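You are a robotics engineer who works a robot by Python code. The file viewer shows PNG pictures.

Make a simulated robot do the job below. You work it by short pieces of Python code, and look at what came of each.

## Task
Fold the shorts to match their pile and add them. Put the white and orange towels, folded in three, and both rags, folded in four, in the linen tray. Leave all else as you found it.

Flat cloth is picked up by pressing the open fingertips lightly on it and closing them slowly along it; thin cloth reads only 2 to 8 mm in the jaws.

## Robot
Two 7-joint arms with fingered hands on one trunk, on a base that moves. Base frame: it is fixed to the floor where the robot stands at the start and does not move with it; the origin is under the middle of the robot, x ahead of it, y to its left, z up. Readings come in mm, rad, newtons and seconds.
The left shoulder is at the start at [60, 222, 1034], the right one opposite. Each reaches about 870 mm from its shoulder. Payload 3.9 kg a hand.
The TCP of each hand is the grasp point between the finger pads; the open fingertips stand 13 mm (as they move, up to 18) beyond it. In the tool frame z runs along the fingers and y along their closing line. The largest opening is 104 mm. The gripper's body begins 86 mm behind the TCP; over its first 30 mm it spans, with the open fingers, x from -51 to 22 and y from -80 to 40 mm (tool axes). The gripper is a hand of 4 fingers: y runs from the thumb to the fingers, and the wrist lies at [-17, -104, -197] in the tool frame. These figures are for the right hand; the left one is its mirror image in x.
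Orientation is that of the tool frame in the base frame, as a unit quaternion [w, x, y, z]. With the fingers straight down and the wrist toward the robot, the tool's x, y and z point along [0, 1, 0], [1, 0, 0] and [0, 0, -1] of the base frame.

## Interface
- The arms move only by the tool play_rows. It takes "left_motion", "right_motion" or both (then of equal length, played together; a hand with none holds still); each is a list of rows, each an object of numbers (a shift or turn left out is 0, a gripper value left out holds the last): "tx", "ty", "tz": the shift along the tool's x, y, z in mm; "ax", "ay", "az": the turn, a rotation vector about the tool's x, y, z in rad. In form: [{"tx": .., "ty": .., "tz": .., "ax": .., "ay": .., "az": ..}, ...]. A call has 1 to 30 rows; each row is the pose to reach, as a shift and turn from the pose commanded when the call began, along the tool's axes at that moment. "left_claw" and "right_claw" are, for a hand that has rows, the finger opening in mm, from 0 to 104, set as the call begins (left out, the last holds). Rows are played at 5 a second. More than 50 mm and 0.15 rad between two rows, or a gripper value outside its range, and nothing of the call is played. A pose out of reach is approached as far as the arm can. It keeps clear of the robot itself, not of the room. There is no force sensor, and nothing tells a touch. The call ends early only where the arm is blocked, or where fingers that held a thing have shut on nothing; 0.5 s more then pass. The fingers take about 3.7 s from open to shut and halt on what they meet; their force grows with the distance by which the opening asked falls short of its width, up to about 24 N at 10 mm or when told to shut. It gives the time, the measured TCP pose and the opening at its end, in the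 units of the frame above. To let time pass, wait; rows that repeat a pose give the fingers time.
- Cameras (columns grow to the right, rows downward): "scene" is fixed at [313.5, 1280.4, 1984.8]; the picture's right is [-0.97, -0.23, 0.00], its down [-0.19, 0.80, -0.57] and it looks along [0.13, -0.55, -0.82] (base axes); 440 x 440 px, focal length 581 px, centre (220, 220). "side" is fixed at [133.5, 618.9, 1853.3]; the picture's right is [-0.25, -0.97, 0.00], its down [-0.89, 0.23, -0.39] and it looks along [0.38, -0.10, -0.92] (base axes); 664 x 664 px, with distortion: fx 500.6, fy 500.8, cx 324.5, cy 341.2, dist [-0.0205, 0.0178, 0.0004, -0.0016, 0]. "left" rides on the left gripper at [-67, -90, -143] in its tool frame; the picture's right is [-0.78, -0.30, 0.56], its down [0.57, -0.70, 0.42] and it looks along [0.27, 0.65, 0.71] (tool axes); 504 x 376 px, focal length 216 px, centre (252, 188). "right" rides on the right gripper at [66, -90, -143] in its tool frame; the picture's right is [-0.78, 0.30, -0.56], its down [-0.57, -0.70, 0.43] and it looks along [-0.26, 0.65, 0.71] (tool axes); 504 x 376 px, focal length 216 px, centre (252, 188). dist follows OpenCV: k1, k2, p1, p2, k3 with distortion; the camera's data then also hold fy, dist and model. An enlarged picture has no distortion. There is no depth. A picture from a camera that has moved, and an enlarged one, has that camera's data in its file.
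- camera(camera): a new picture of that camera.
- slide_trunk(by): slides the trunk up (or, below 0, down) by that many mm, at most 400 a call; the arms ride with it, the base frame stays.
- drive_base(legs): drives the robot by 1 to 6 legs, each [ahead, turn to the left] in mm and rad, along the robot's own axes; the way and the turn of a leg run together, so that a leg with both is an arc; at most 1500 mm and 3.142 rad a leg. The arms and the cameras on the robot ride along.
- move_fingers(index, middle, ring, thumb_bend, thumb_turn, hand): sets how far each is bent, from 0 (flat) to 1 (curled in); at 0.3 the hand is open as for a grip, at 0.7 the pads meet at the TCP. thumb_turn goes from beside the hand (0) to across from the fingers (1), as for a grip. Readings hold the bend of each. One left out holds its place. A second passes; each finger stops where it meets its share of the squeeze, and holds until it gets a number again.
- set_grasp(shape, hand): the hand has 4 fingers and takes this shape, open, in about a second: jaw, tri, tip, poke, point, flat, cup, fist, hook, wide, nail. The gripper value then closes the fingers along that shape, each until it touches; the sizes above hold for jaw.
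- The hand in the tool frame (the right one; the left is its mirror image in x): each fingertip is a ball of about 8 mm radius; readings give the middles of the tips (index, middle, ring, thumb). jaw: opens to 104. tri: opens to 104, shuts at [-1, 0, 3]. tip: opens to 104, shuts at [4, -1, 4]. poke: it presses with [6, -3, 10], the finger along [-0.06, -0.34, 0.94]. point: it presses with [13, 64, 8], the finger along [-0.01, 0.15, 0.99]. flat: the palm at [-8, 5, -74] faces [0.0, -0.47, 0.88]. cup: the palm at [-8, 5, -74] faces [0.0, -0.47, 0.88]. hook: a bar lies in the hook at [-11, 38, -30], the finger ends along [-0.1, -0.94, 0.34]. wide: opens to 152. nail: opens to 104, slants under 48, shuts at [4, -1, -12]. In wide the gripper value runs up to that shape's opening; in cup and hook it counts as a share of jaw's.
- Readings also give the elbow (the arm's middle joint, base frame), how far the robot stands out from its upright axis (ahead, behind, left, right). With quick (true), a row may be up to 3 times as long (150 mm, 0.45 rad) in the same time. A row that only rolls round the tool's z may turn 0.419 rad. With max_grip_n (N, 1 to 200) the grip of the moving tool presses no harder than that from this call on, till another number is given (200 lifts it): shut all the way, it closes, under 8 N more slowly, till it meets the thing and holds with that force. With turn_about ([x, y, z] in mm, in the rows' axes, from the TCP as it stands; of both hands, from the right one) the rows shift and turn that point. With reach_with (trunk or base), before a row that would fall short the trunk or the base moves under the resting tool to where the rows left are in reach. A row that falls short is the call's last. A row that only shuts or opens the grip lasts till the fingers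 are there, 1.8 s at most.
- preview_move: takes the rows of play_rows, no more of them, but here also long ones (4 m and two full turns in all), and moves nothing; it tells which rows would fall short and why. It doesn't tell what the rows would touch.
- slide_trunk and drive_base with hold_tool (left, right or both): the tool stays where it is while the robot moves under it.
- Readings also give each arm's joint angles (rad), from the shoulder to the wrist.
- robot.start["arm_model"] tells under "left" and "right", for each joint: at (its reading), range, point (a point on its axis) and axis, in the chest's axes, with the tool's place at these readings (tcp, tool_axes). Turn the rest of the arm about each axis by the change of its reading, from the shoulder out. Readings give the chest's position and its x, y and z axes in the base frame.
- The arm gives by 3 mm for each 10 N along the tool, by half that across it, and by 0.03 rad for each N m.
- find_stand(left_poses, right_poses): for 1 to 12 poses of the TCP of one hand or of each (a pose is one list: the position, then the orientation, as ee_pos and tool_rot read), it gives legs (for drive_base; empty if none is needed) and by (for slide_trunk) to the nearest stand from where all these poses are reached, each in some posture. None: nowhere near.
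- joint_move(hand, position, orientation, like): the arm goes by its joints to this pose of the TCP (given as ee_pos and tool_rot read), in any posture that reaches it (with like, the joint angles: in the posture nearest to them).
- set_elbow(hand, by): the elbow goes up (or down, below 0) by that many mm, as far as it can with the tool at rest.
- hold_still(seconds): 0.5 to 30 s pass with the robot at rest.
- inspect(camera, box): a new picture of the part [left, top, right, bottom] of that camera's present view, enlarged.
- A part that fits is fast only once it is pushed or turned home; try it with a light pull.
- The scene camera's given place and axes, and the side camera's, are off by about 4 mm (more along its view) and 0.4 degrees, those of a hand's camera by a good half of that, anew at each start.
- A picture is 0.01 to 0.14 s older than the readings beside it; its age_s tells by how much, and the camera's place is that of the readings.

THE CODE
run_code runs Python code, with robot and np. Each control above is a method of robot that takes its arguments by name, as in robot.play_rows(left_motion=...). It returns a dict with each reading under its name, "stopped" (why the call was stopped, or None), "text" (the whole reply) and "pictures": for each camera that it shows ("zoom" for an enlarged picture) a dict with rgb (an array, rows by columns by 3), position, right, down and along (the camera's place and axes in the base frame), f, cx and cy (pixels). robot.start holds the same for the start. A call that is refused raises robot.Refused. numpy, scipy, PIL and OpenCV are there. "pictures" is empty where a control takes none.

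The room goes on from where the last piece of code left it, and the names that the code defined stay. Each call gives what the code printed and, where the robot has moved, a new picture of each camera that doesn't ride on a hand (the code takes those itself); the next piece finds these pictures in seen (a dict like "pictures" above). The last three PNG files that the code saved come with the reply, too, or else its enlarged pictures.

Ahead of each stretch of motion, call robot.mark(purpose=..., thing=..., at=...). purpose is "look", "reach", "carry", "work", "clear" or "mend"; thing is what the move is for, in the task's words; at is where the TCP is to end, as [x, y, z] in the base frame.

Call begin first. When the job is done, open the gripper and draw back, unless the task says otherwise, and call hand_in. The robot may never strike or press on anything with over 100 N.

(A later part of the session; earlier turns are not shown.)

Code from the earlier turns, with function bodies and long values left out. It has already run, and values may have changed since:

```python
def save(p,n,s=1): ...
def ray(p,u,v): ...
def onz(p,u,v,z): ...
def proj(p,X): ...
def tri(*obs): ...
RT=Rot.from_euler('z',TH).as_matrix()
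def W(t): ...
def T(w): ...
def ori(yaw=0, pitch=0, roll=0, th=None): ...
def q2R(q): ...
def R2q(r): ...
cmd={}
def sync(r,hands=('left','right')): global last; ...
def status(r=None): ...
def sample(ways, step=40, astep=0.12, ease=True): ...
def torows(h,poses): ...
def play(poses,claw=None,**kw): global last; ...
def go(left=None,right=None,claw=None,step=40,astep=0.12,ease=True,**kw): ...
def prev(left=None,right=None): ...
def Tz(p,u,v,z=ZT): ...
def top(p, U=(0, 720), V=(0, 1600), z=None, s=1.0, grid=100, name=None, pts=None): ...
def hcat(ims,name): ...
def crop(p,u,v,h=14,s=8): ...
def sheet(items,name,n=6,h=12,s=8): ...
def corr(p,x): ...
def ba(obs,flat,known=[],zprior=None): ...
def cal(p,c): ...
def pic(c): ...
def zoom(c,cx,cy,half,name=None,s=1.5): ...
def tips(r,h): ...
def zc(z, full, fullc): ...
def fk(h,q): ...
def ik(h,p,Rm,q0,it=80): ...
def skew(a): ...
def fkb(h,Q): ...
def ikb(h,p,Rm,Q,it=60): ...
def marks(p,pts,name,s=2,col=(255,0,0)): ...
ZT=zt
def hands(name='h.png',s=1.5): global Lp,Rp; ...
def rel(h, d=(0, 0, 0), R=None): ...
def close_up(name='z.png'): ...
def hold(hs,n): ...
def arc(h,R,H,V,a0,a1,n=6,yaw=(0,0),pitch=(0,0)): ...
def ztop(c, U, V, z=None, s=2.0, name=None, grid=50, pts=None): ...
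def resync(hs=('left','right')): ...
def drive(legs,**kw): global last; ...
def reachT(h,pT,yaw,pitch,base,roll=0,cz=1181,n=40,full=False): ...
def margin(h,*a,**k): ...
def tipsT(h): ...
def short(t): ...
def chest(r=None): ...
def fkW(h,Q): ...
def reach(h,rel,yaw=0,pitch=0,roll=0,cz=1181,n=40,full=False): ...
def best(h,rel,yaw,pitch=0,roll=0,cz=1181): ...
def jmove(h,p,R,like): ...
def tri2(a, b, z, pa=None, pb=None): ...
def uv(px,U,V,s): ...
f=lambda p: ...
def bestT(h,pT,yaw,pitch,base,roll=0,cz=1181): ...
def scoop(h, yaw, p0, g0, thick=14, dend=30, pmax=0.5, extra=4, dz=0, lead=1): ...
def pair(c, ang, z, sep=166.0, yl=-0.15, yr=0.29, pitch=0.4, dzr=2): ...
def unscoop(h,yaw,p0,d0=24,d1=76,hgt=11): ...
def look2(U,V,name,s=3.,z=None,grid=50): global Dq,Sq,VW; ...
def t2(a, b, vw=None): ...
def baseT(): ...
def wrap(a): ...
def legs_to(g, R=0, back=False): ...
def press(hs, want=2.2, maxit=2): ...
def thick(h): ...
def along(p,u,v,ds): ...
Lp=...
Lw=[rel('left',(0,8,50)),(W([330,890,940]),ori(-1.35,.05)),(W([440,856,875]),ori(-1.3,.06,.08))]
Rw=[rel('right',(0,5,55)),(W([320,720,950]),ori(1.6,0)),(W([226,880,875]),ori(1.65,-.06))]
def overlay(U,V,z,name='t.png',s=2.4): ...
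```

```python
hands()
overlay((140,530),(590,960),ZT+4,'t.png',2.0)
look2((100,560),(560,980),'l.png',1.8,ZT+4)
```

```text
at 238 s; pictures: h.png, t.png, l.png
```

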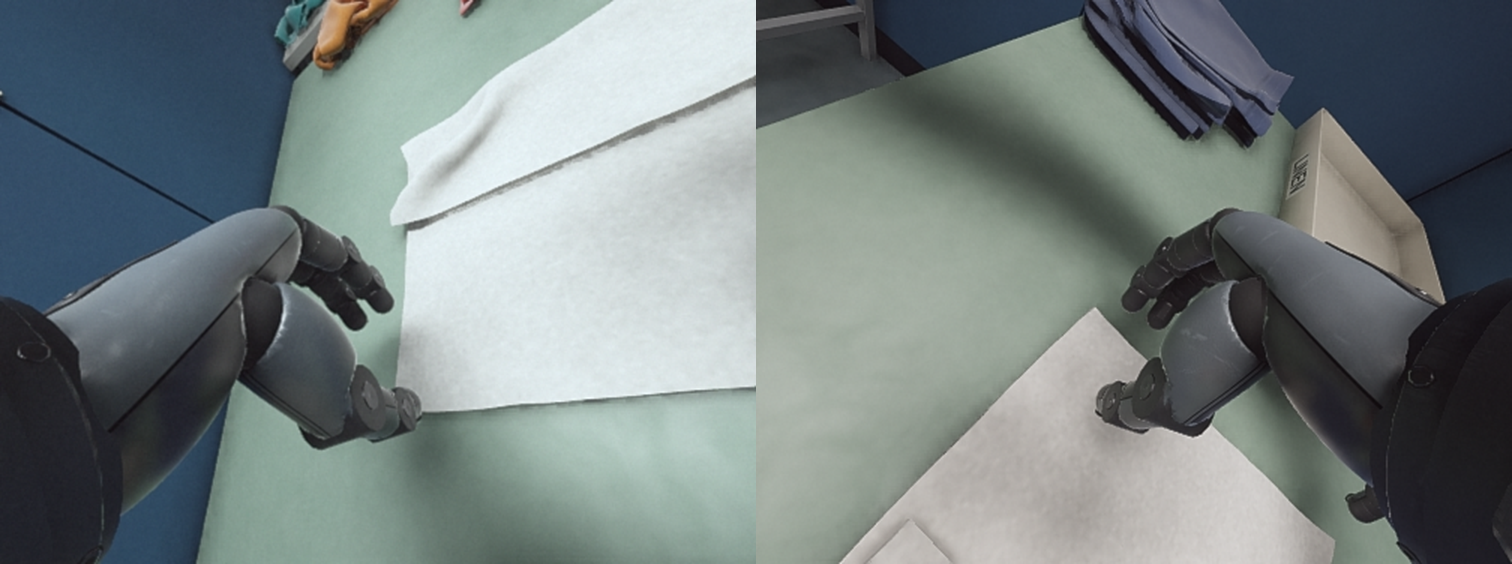

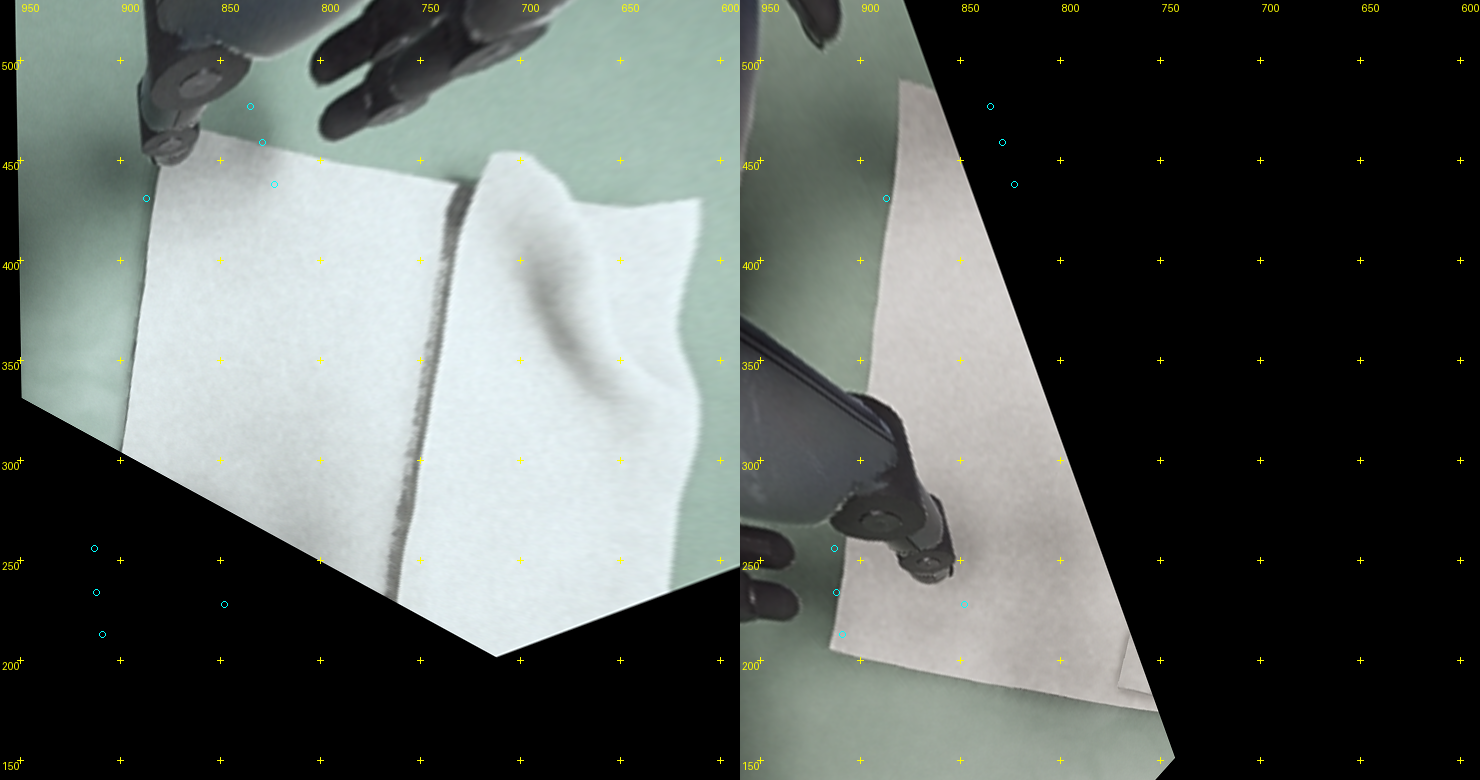

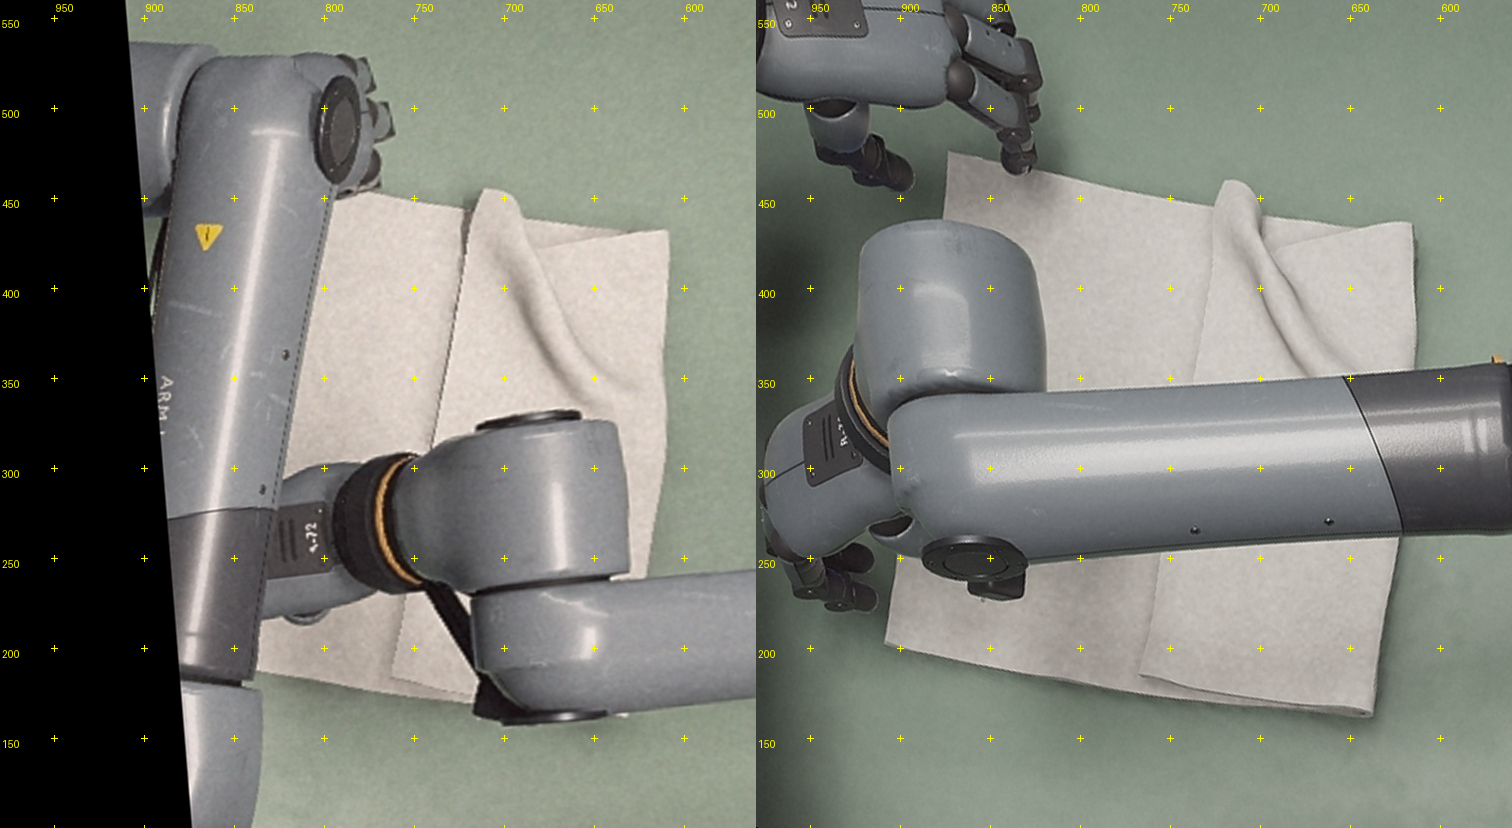

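```python
RL=ori(-1.3,.06,.08);RR=ori(1.65,-.06)
robot.mark(purpose='reach',thing='white towel',at=[float(a) for a in W([431,861,833])])
go(left=[(W([431,861,850]),RL),(W([431,861,833]),RL)],right=[(W([230,890,851]),RR),(W([230,890,835]),RR)],step=20)
press(('left','right'));status()
hands();overlay((140,530),(590,960),ZT+4,'t.png',2.0)
```

```text
give {'left': np.float64(3.2), 'right': np.float64(1.6)} z {'left': 828.8, 'right': 836.6}
left T [432.  859.9 828.8] err [ 1.2 -0.9  3.2] rot err 0.013 gap 46.9 elb [  54.  937. 1072.] q [ 1.04  0.36 -0.6   0.78  1.47 -1.27 -1.31]
right T [230.9 891.1 836.6] err [0.7 1.2 1.6] rot err 0.008 gap 46.0 elb [ 183.  455. 1055.] q [ 1.04  0.32 -1.2   1.54  1.11 -0.98 -0.05]
base [-213.  597.] 0.275 chest z 1181.6 t 240.8 stopped None
at 241 s; pictures: scene, side, h.png, t.png
```

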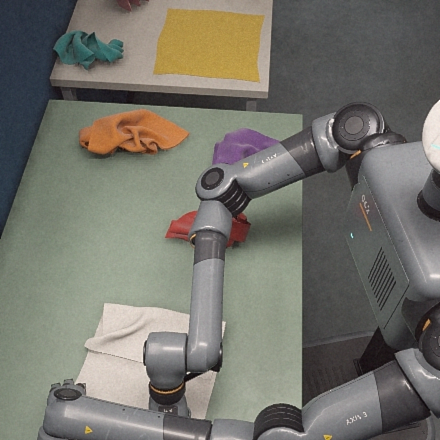

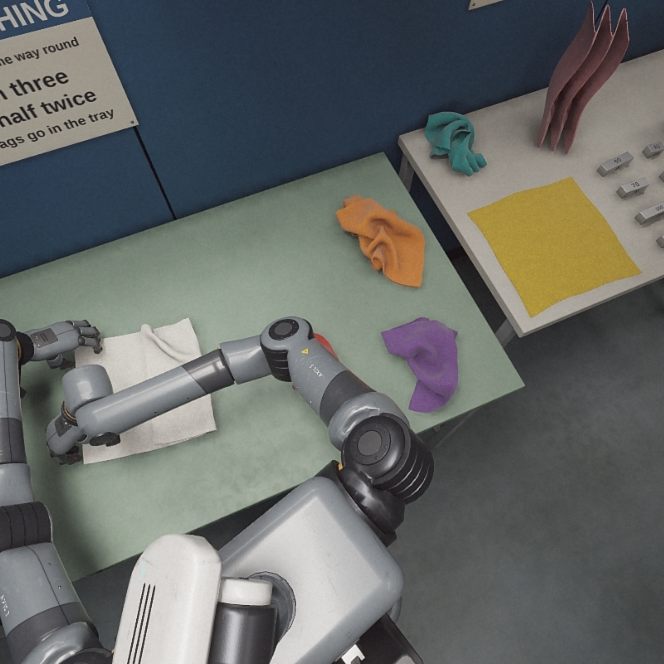

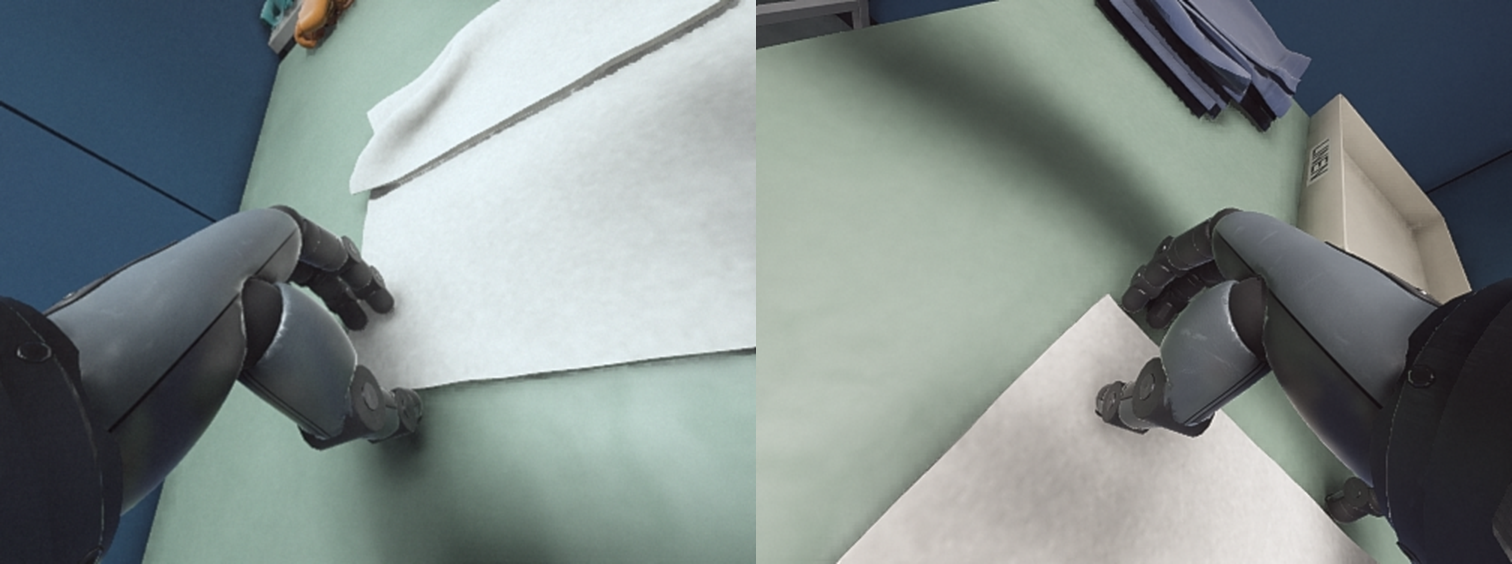

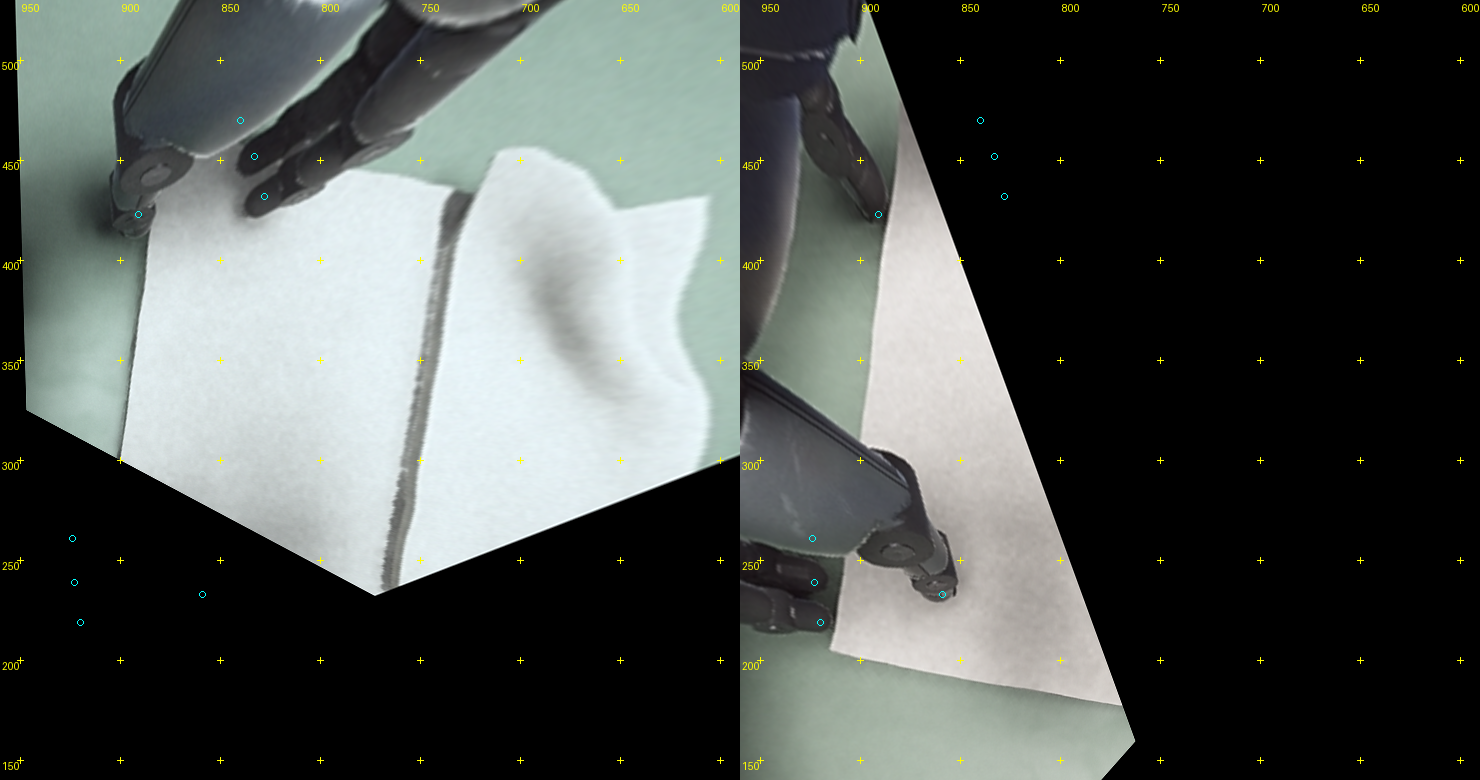

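```python
play({'left':[rel('left',(0,0,.8))]*10,'right':[cmd['right']]*10},dict(left=0,right=0))
print(thick('left'),thick('right'));status()
hands();close_up()
```

```text
[4. 4.] [3.8 4.4]
left T [432.  859.4 829.9] err [ 1.3 -1.4  3.5] rot err 0.011 gap 0.0 elb [  54.  937. 1072.] q [ 1.04  0.36 -0.6   0.78  1.48 -1.27 -1.31]
right T [230.2 890.1 836. ] err [0.1 0.1 1. ] rot err 0.004 gap 0.0 elb [ 183.  456. 1055.] q [ 1.04  0.32 -1.2   1.53  1.1  -0.98 -0.05]
base [-213.  597.] 0.275 chest z 1181.5 t 245.7 stopped None
at 246 s; pictures: scene, side, h.png, z.png
```

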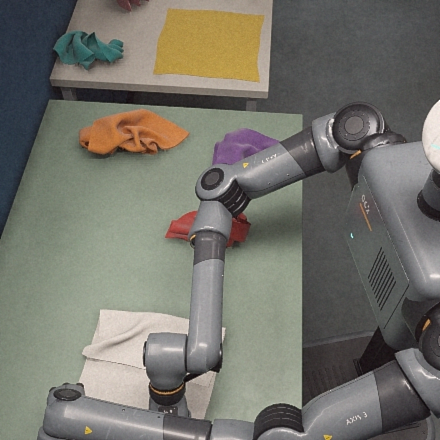

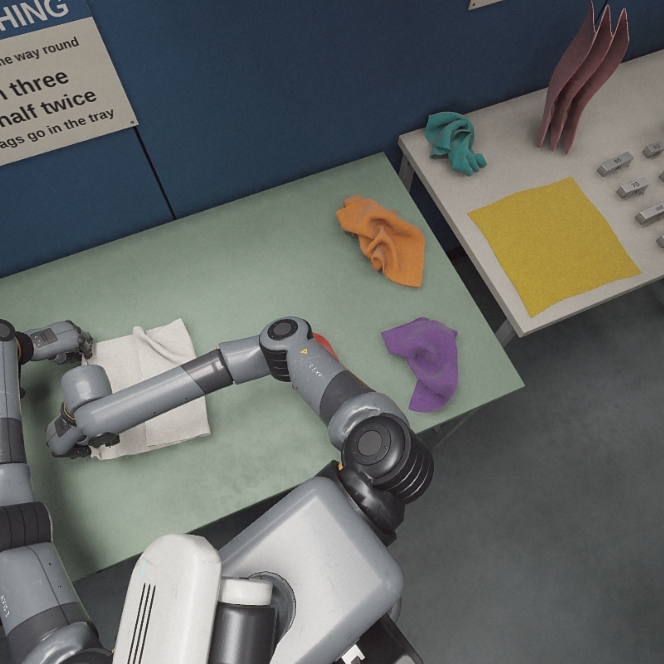

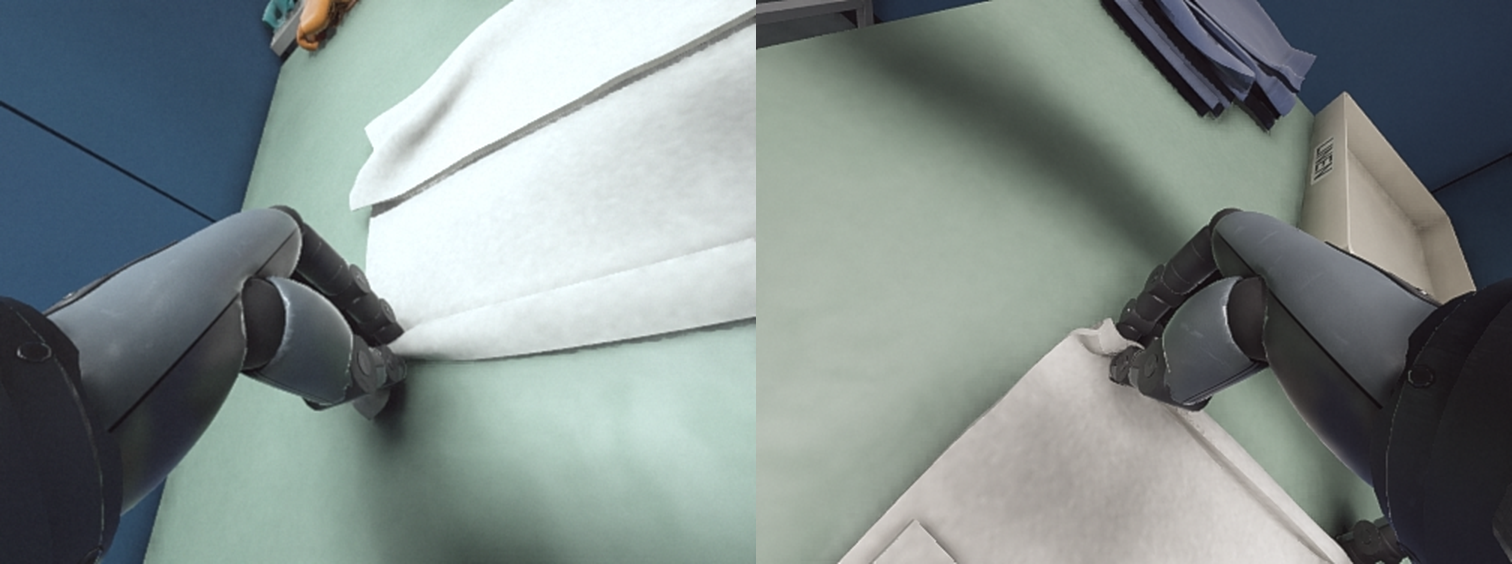

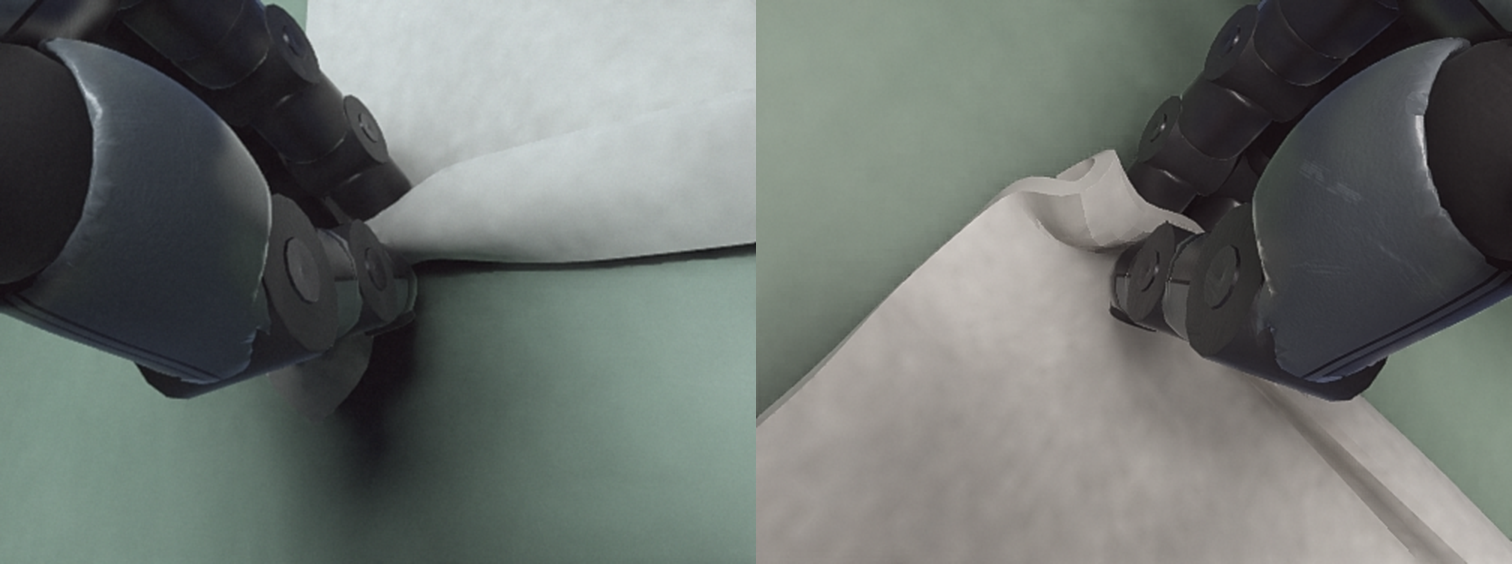

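```python
look2((120,520),(580,940),'l.png',2.0,ZT+6)
print(tipsT('left'),tipsT('right'))
```

```text
[[428. 851. 825.]
 [444. 857. 826.]
 [460. 867. 832.]
 [430. 869. 826.]] [[223. 893. 832.]
 [242. 893. 832.]
 [259. 893. 835.]
 [232. 878. 834.]]
at 246 s; pictures: l.png
```

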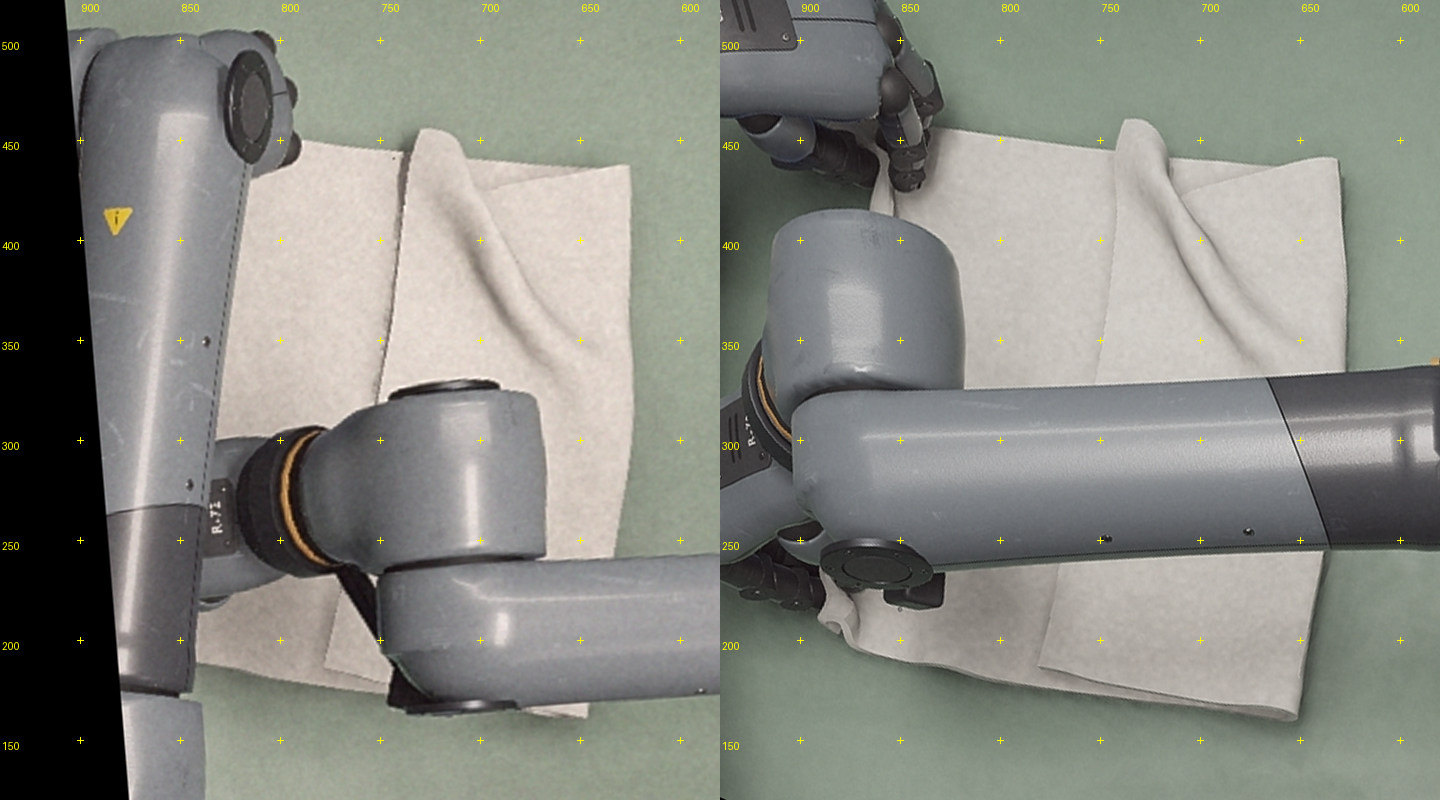

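```python
n=np.array([.105,.994]);L0=np.array([432,860.]);R0=np.array([230,889.])
def wp(P,d,z,R): return (W([*(P-n*d),z]),R)
Lw=[wp(L0,8,850,ori(-1.3,.03,.08)),wp(L0,96,918,ori(-1.3,-.15,.08)),wp(L0,150,895,ori(-1.3,-.28,.08)),wp(L0,190,860,ori(-1.3,-.35,.08))]
Rw=[wp(R0,8,856,ori(1.65,-.03)),wp(R0,102,926,ori(1.6,.15)),wp(R0,160,900,ori(1.55,.28)),wp(R0,202,862,ori(1.55,.35))]
S=sample(dict(left=Lw,right=Rw),25,.1,True)
t=prev(S['left'],S['right']);print(len(S['left']),short(t))
if t.startswith('every'):
    robot.mark(purpose='work',thing='white towel',at=[float(a) for a in Lw[-1][0]])
    play(S);print(thick('left'),thick('right'));status()
    hands();look2((120,520),(560,920),'l.png',2.0,ZT+10);overlay((120,520),(560,920),ZT+10,'t.png',2.0)
```

```text
12 every row is in reach
[3.9 4. ] [4.3 4.8]
left T [413.8 670.6 858.7] err [ 1.8 -0.3 -1.3] rot err 0.009 gap 0.0 elb [  85.  846. 1092.] q [ 1.21  0.09 -0.96  0.93  1.15 -1.32 -0.67]
right T [210.9 688.  861.4] err [ 2.1  0.1 -0.6] rot err 0.010 gap 0.0 elb [  95.  199. 1064.] q [ 0.46  1.12 -0.94  2.29  1.18 -0.52 -0.23]
base [-213.  597.] 0.275 chest z 1181.5 t 248.7 stopped None
at 249 s; pictures: scene, side, h.png, l.png, t.png
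```

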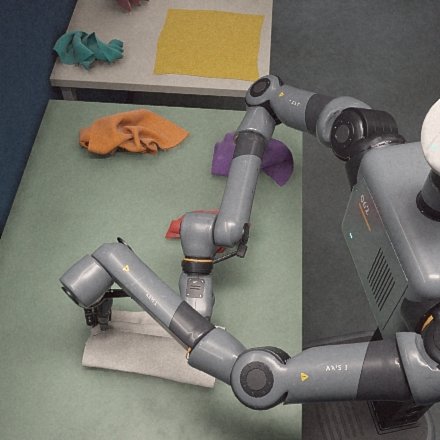

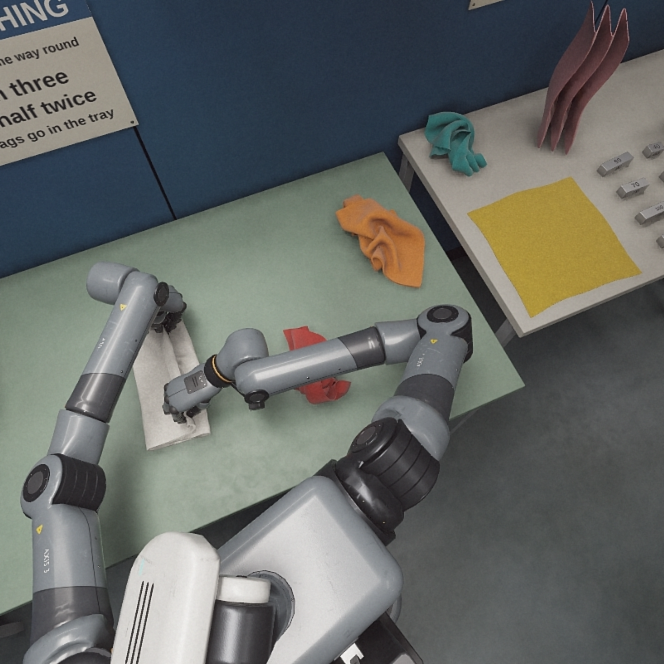

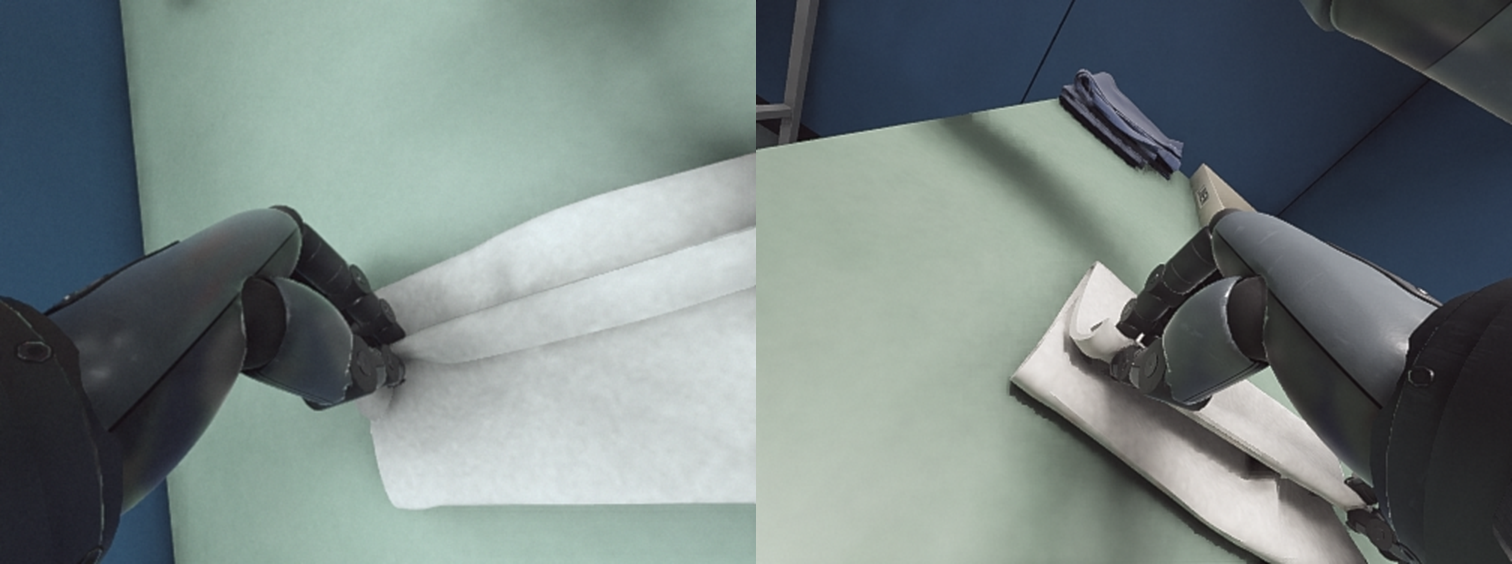

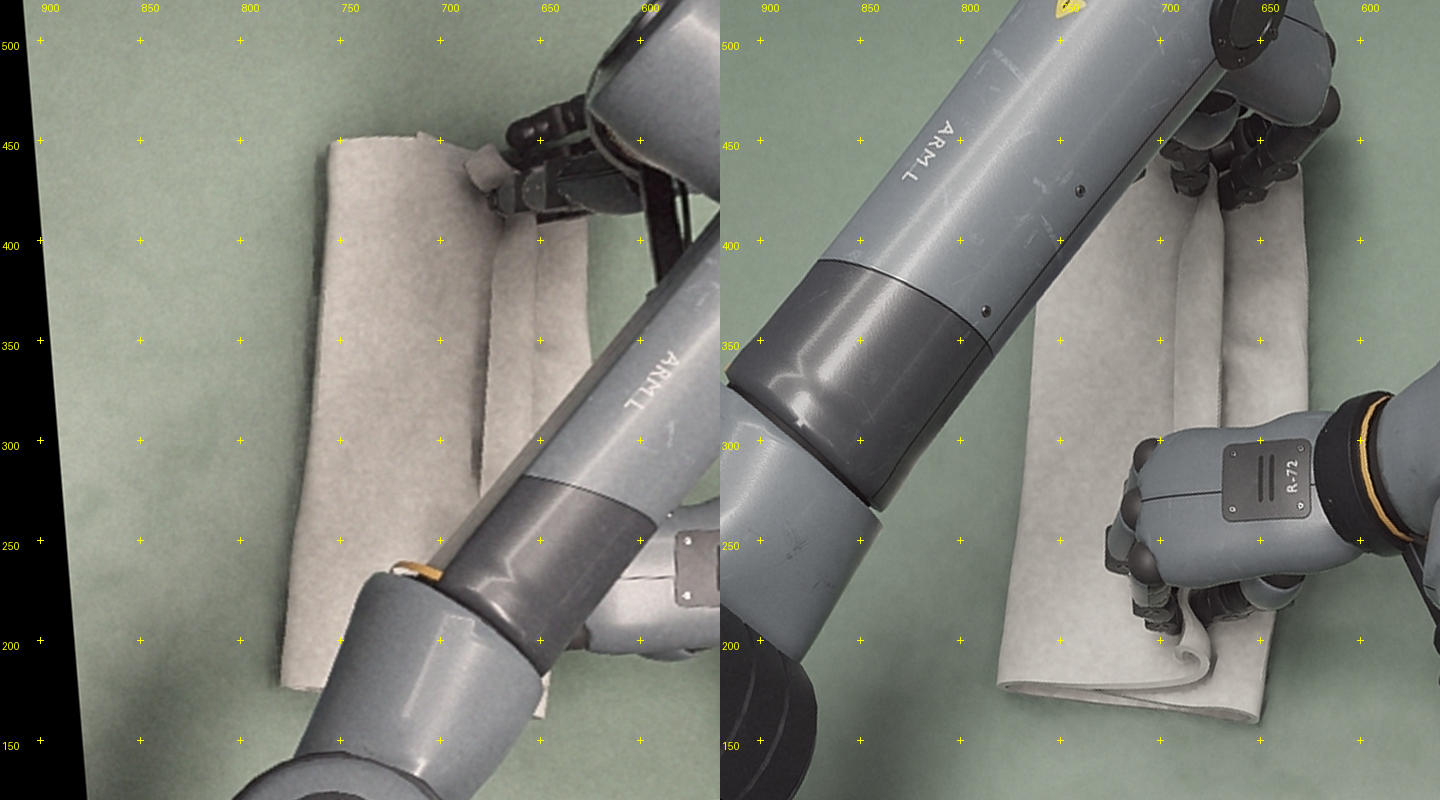

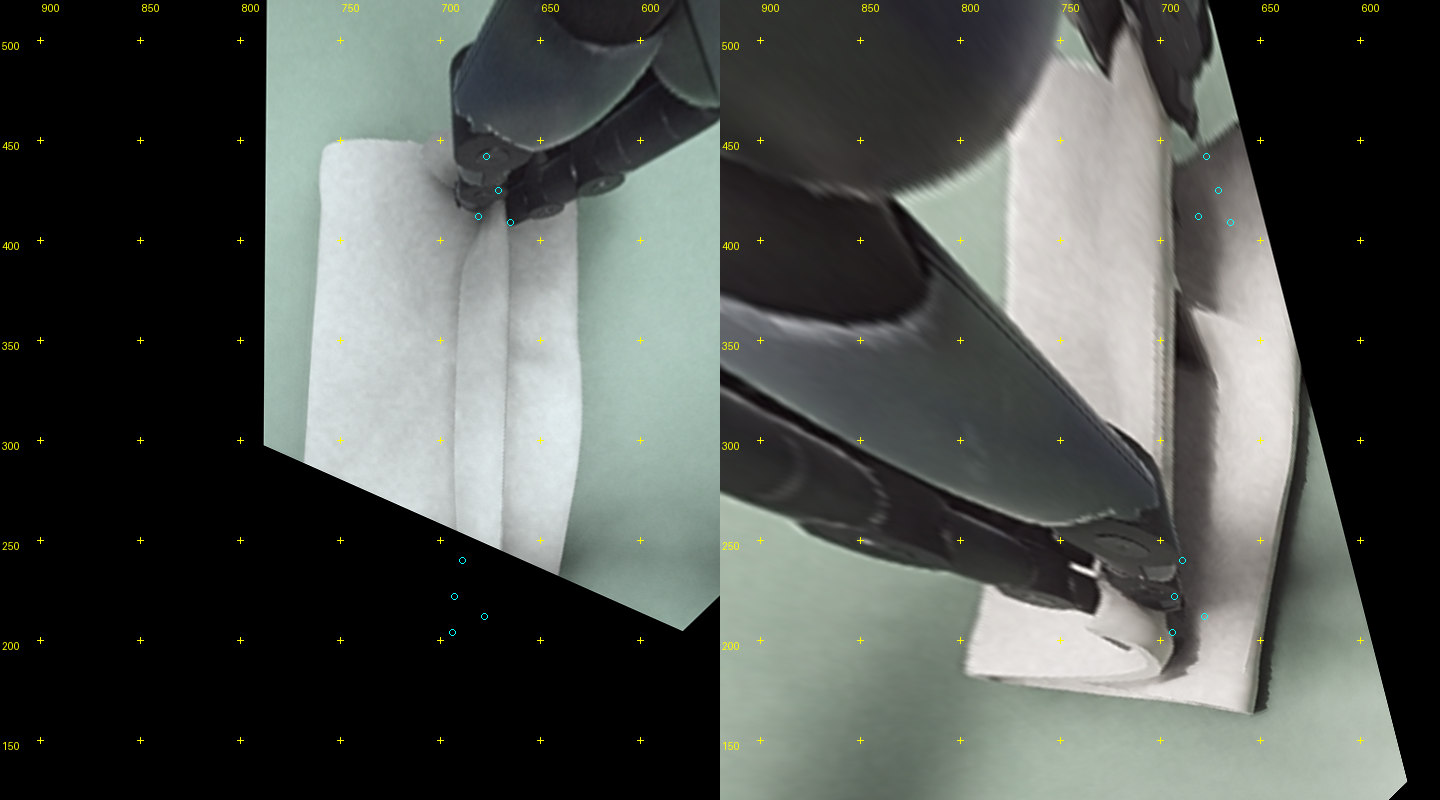

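```python
robot.mark(purpose='clear',thing='white towel',at=[float(a) for a in W([408,640,880])])
play({'left':[rel('left',(0,0,-1*min(i,3))) for i in range(1,8)],'right':[rel('right',(0,0,-1*min(i,3))) for i in range(1,8)]},dict(left=46,right=46))
status();print(tipsT('left'),tipsT('right'))
hands();look2((120,520),(560,920),'l.png',2.0,ZT+10)
```

```text
left T [414.  670.2 855.6] err [ 2.1 -0.7 -1.4] rot err 0.009 gap 46.7 elb [  84.  844. 1091.] q [ 1.21  0.08 -0.96  0.92  1.15 -1.32 -0.67]
right T [210.2 688.1 858. ] err [ 1.4  0.1 -1. ] rot err 0.004 gap 46.2 elb [  94.  199. 1063.] q [ 0.45  1.11 -0.95  2.28  1.18 -0.51 -0.25]
base [-213.  597.] 0.275 chest z 1181.5 t 251.0 stopped None
[[412. 641. 840.]
 [433. 646. 843.]
 [452. 651. 846.]
 [406. 699. 864.]] [[201. 719. 865.]
 [221. 719. 866.]
 [243. 717. 869.]
 [210. 660. 844.]]
at 251 s; pictures: scene, side, h.png, l.png
```

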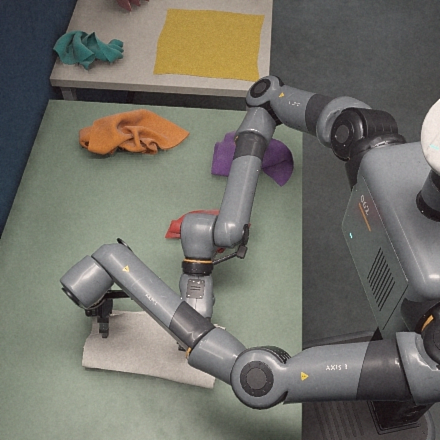

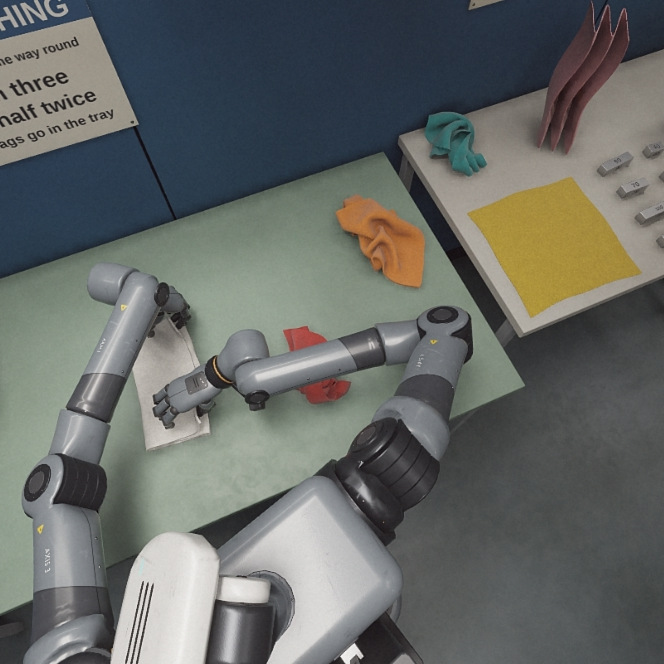

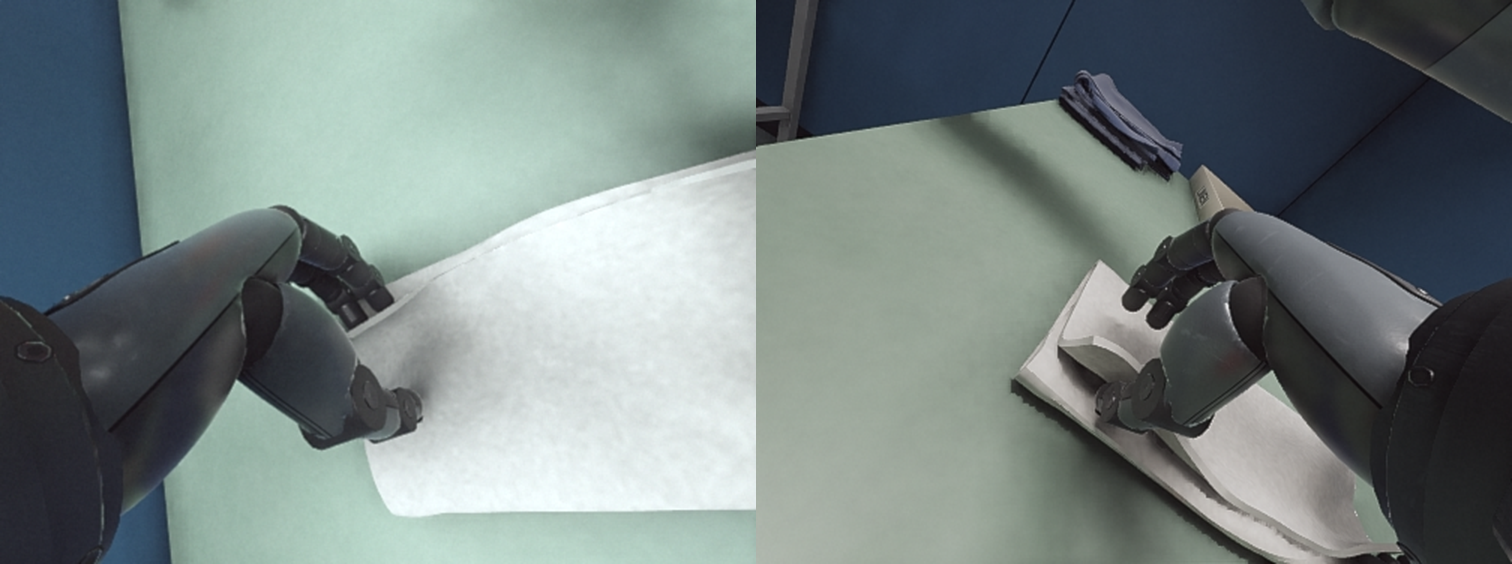

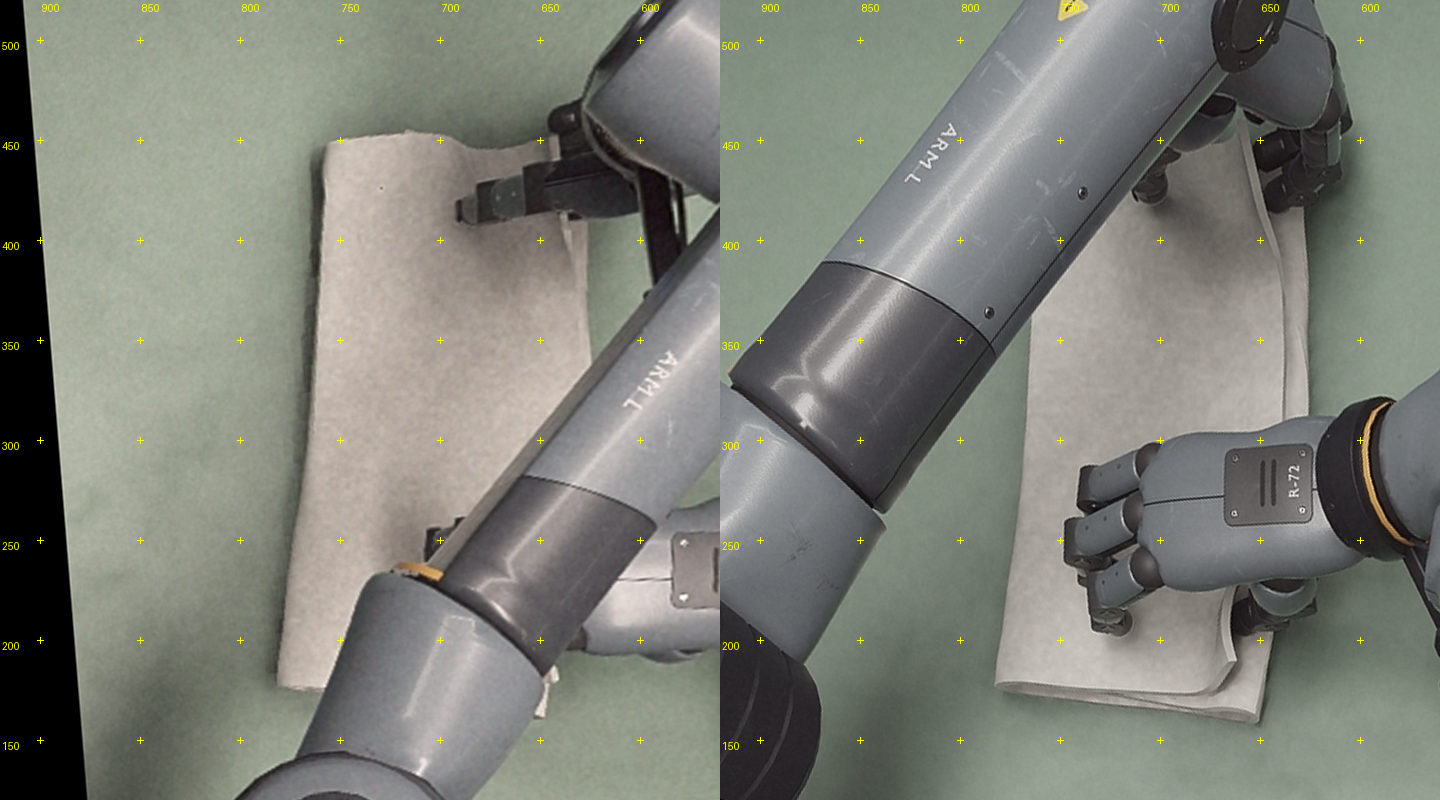

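```python
def B2T(a,l,z,b=None):
    b=baseT() if b is None else b;c,s=np.cos(b[2]),np.sin(b[2]);return np.array([b[0]+c*a-s*l,b[1]+s*a+c*l,z])
b=baseT();print(b)
yw=-.1
Lw=[(W([410,640,862]),ori(-1.3,-.3,.08)),(W([400,640,925]),ori(-1.25,-.15,.05)),(W([300,860,1000]),ori(-.6,0)),(W(B2T(420,340,1010)),ori(b[2]-.3,.1))]
Rw=[(W([207,658,865]),ori(1.55,.3)),(W([207,655,925]),ori(1.4,.2)),(W([205,680,930]),ori(.6,.2)),(W([197,714,885]),ori(yw,.2))]
S=sample(dict(left=Lw,right=Rw),40,.13,True)
t=prev(S['left'],S['right']);print(len(S['left']),short(t))
for p,pt in(([197,714,840],.2),([220,714,845],.5),([400,700,1120],.3)):
    print(bestT('right',p,yw,pt,b))
```

```text
[-2.12824405e+02  5.96505987e+02  2.75000000e-01]
17 every row is in reach
(array([ 0.12,  0.15, -1.08,  1.95, -0.68, -1.75,  1.33]), array([-32., 399., 895.]))
(array([ 0.1 ,  0.18, -1.12,  1.84, -0.98, -1.61,  1.44]), array([-36., 388., 895.]))
(array([ 1.08,  0.54, -0.8 ,  1.9 ,  0.26, -1.96,  1.31]), array([ 205.,  403., 1096.]))
at 251 s; pictures: scene, side
```

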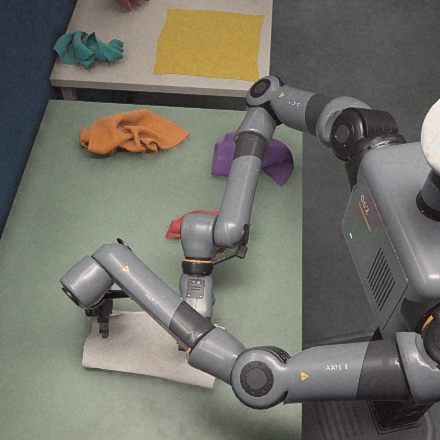

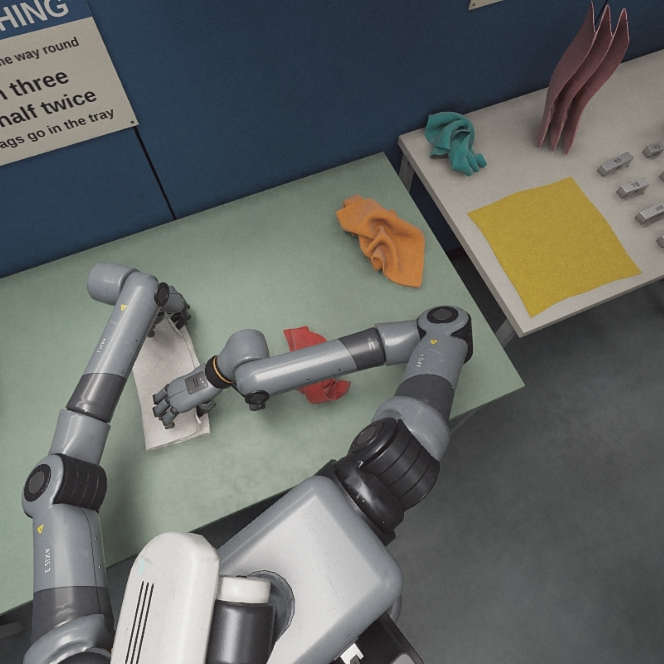

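```python
k=5
robot.mark(purpose='clear',thing='white towel',at=[float(a) for a in S['right'][k][0]])
robot.mark(purpose='reach',thing='white towel',at=[float(a) for a in W([197,714,840])])
play(S,dict(right=60));status()
hands();look2((120,520),(560,860),'l.png',2.0,ZT+12)
top(Rp,(120,480),(580,860),ZT+8,2.4,50,'t.png',pts=list(tipsT('right')))
```

```text
left T [ 100.2 1037.5 1008.6] err [ 1.2 -0.1 -1.4] rot err 0.004 gap 46.5 elb [-375. 1064. 1225.] q [-1.16  1.46  1.    2.51  1.31 -0.72  0.39]
right T [198.2 714.5 884.2] err [ 1.1  0.6 -0.8] rot err 0.007 gap 57.7 elb [-42. 424. 895.] q [ 0.12  0.05 -1.03  2.   -0.74 -1.8   1.18]
base [-213.  596.] 0.275 chest z 1181.1 t 255.7 stopped None
at 256 s; pictures: scene, side, h.png, l.png, t.png
```

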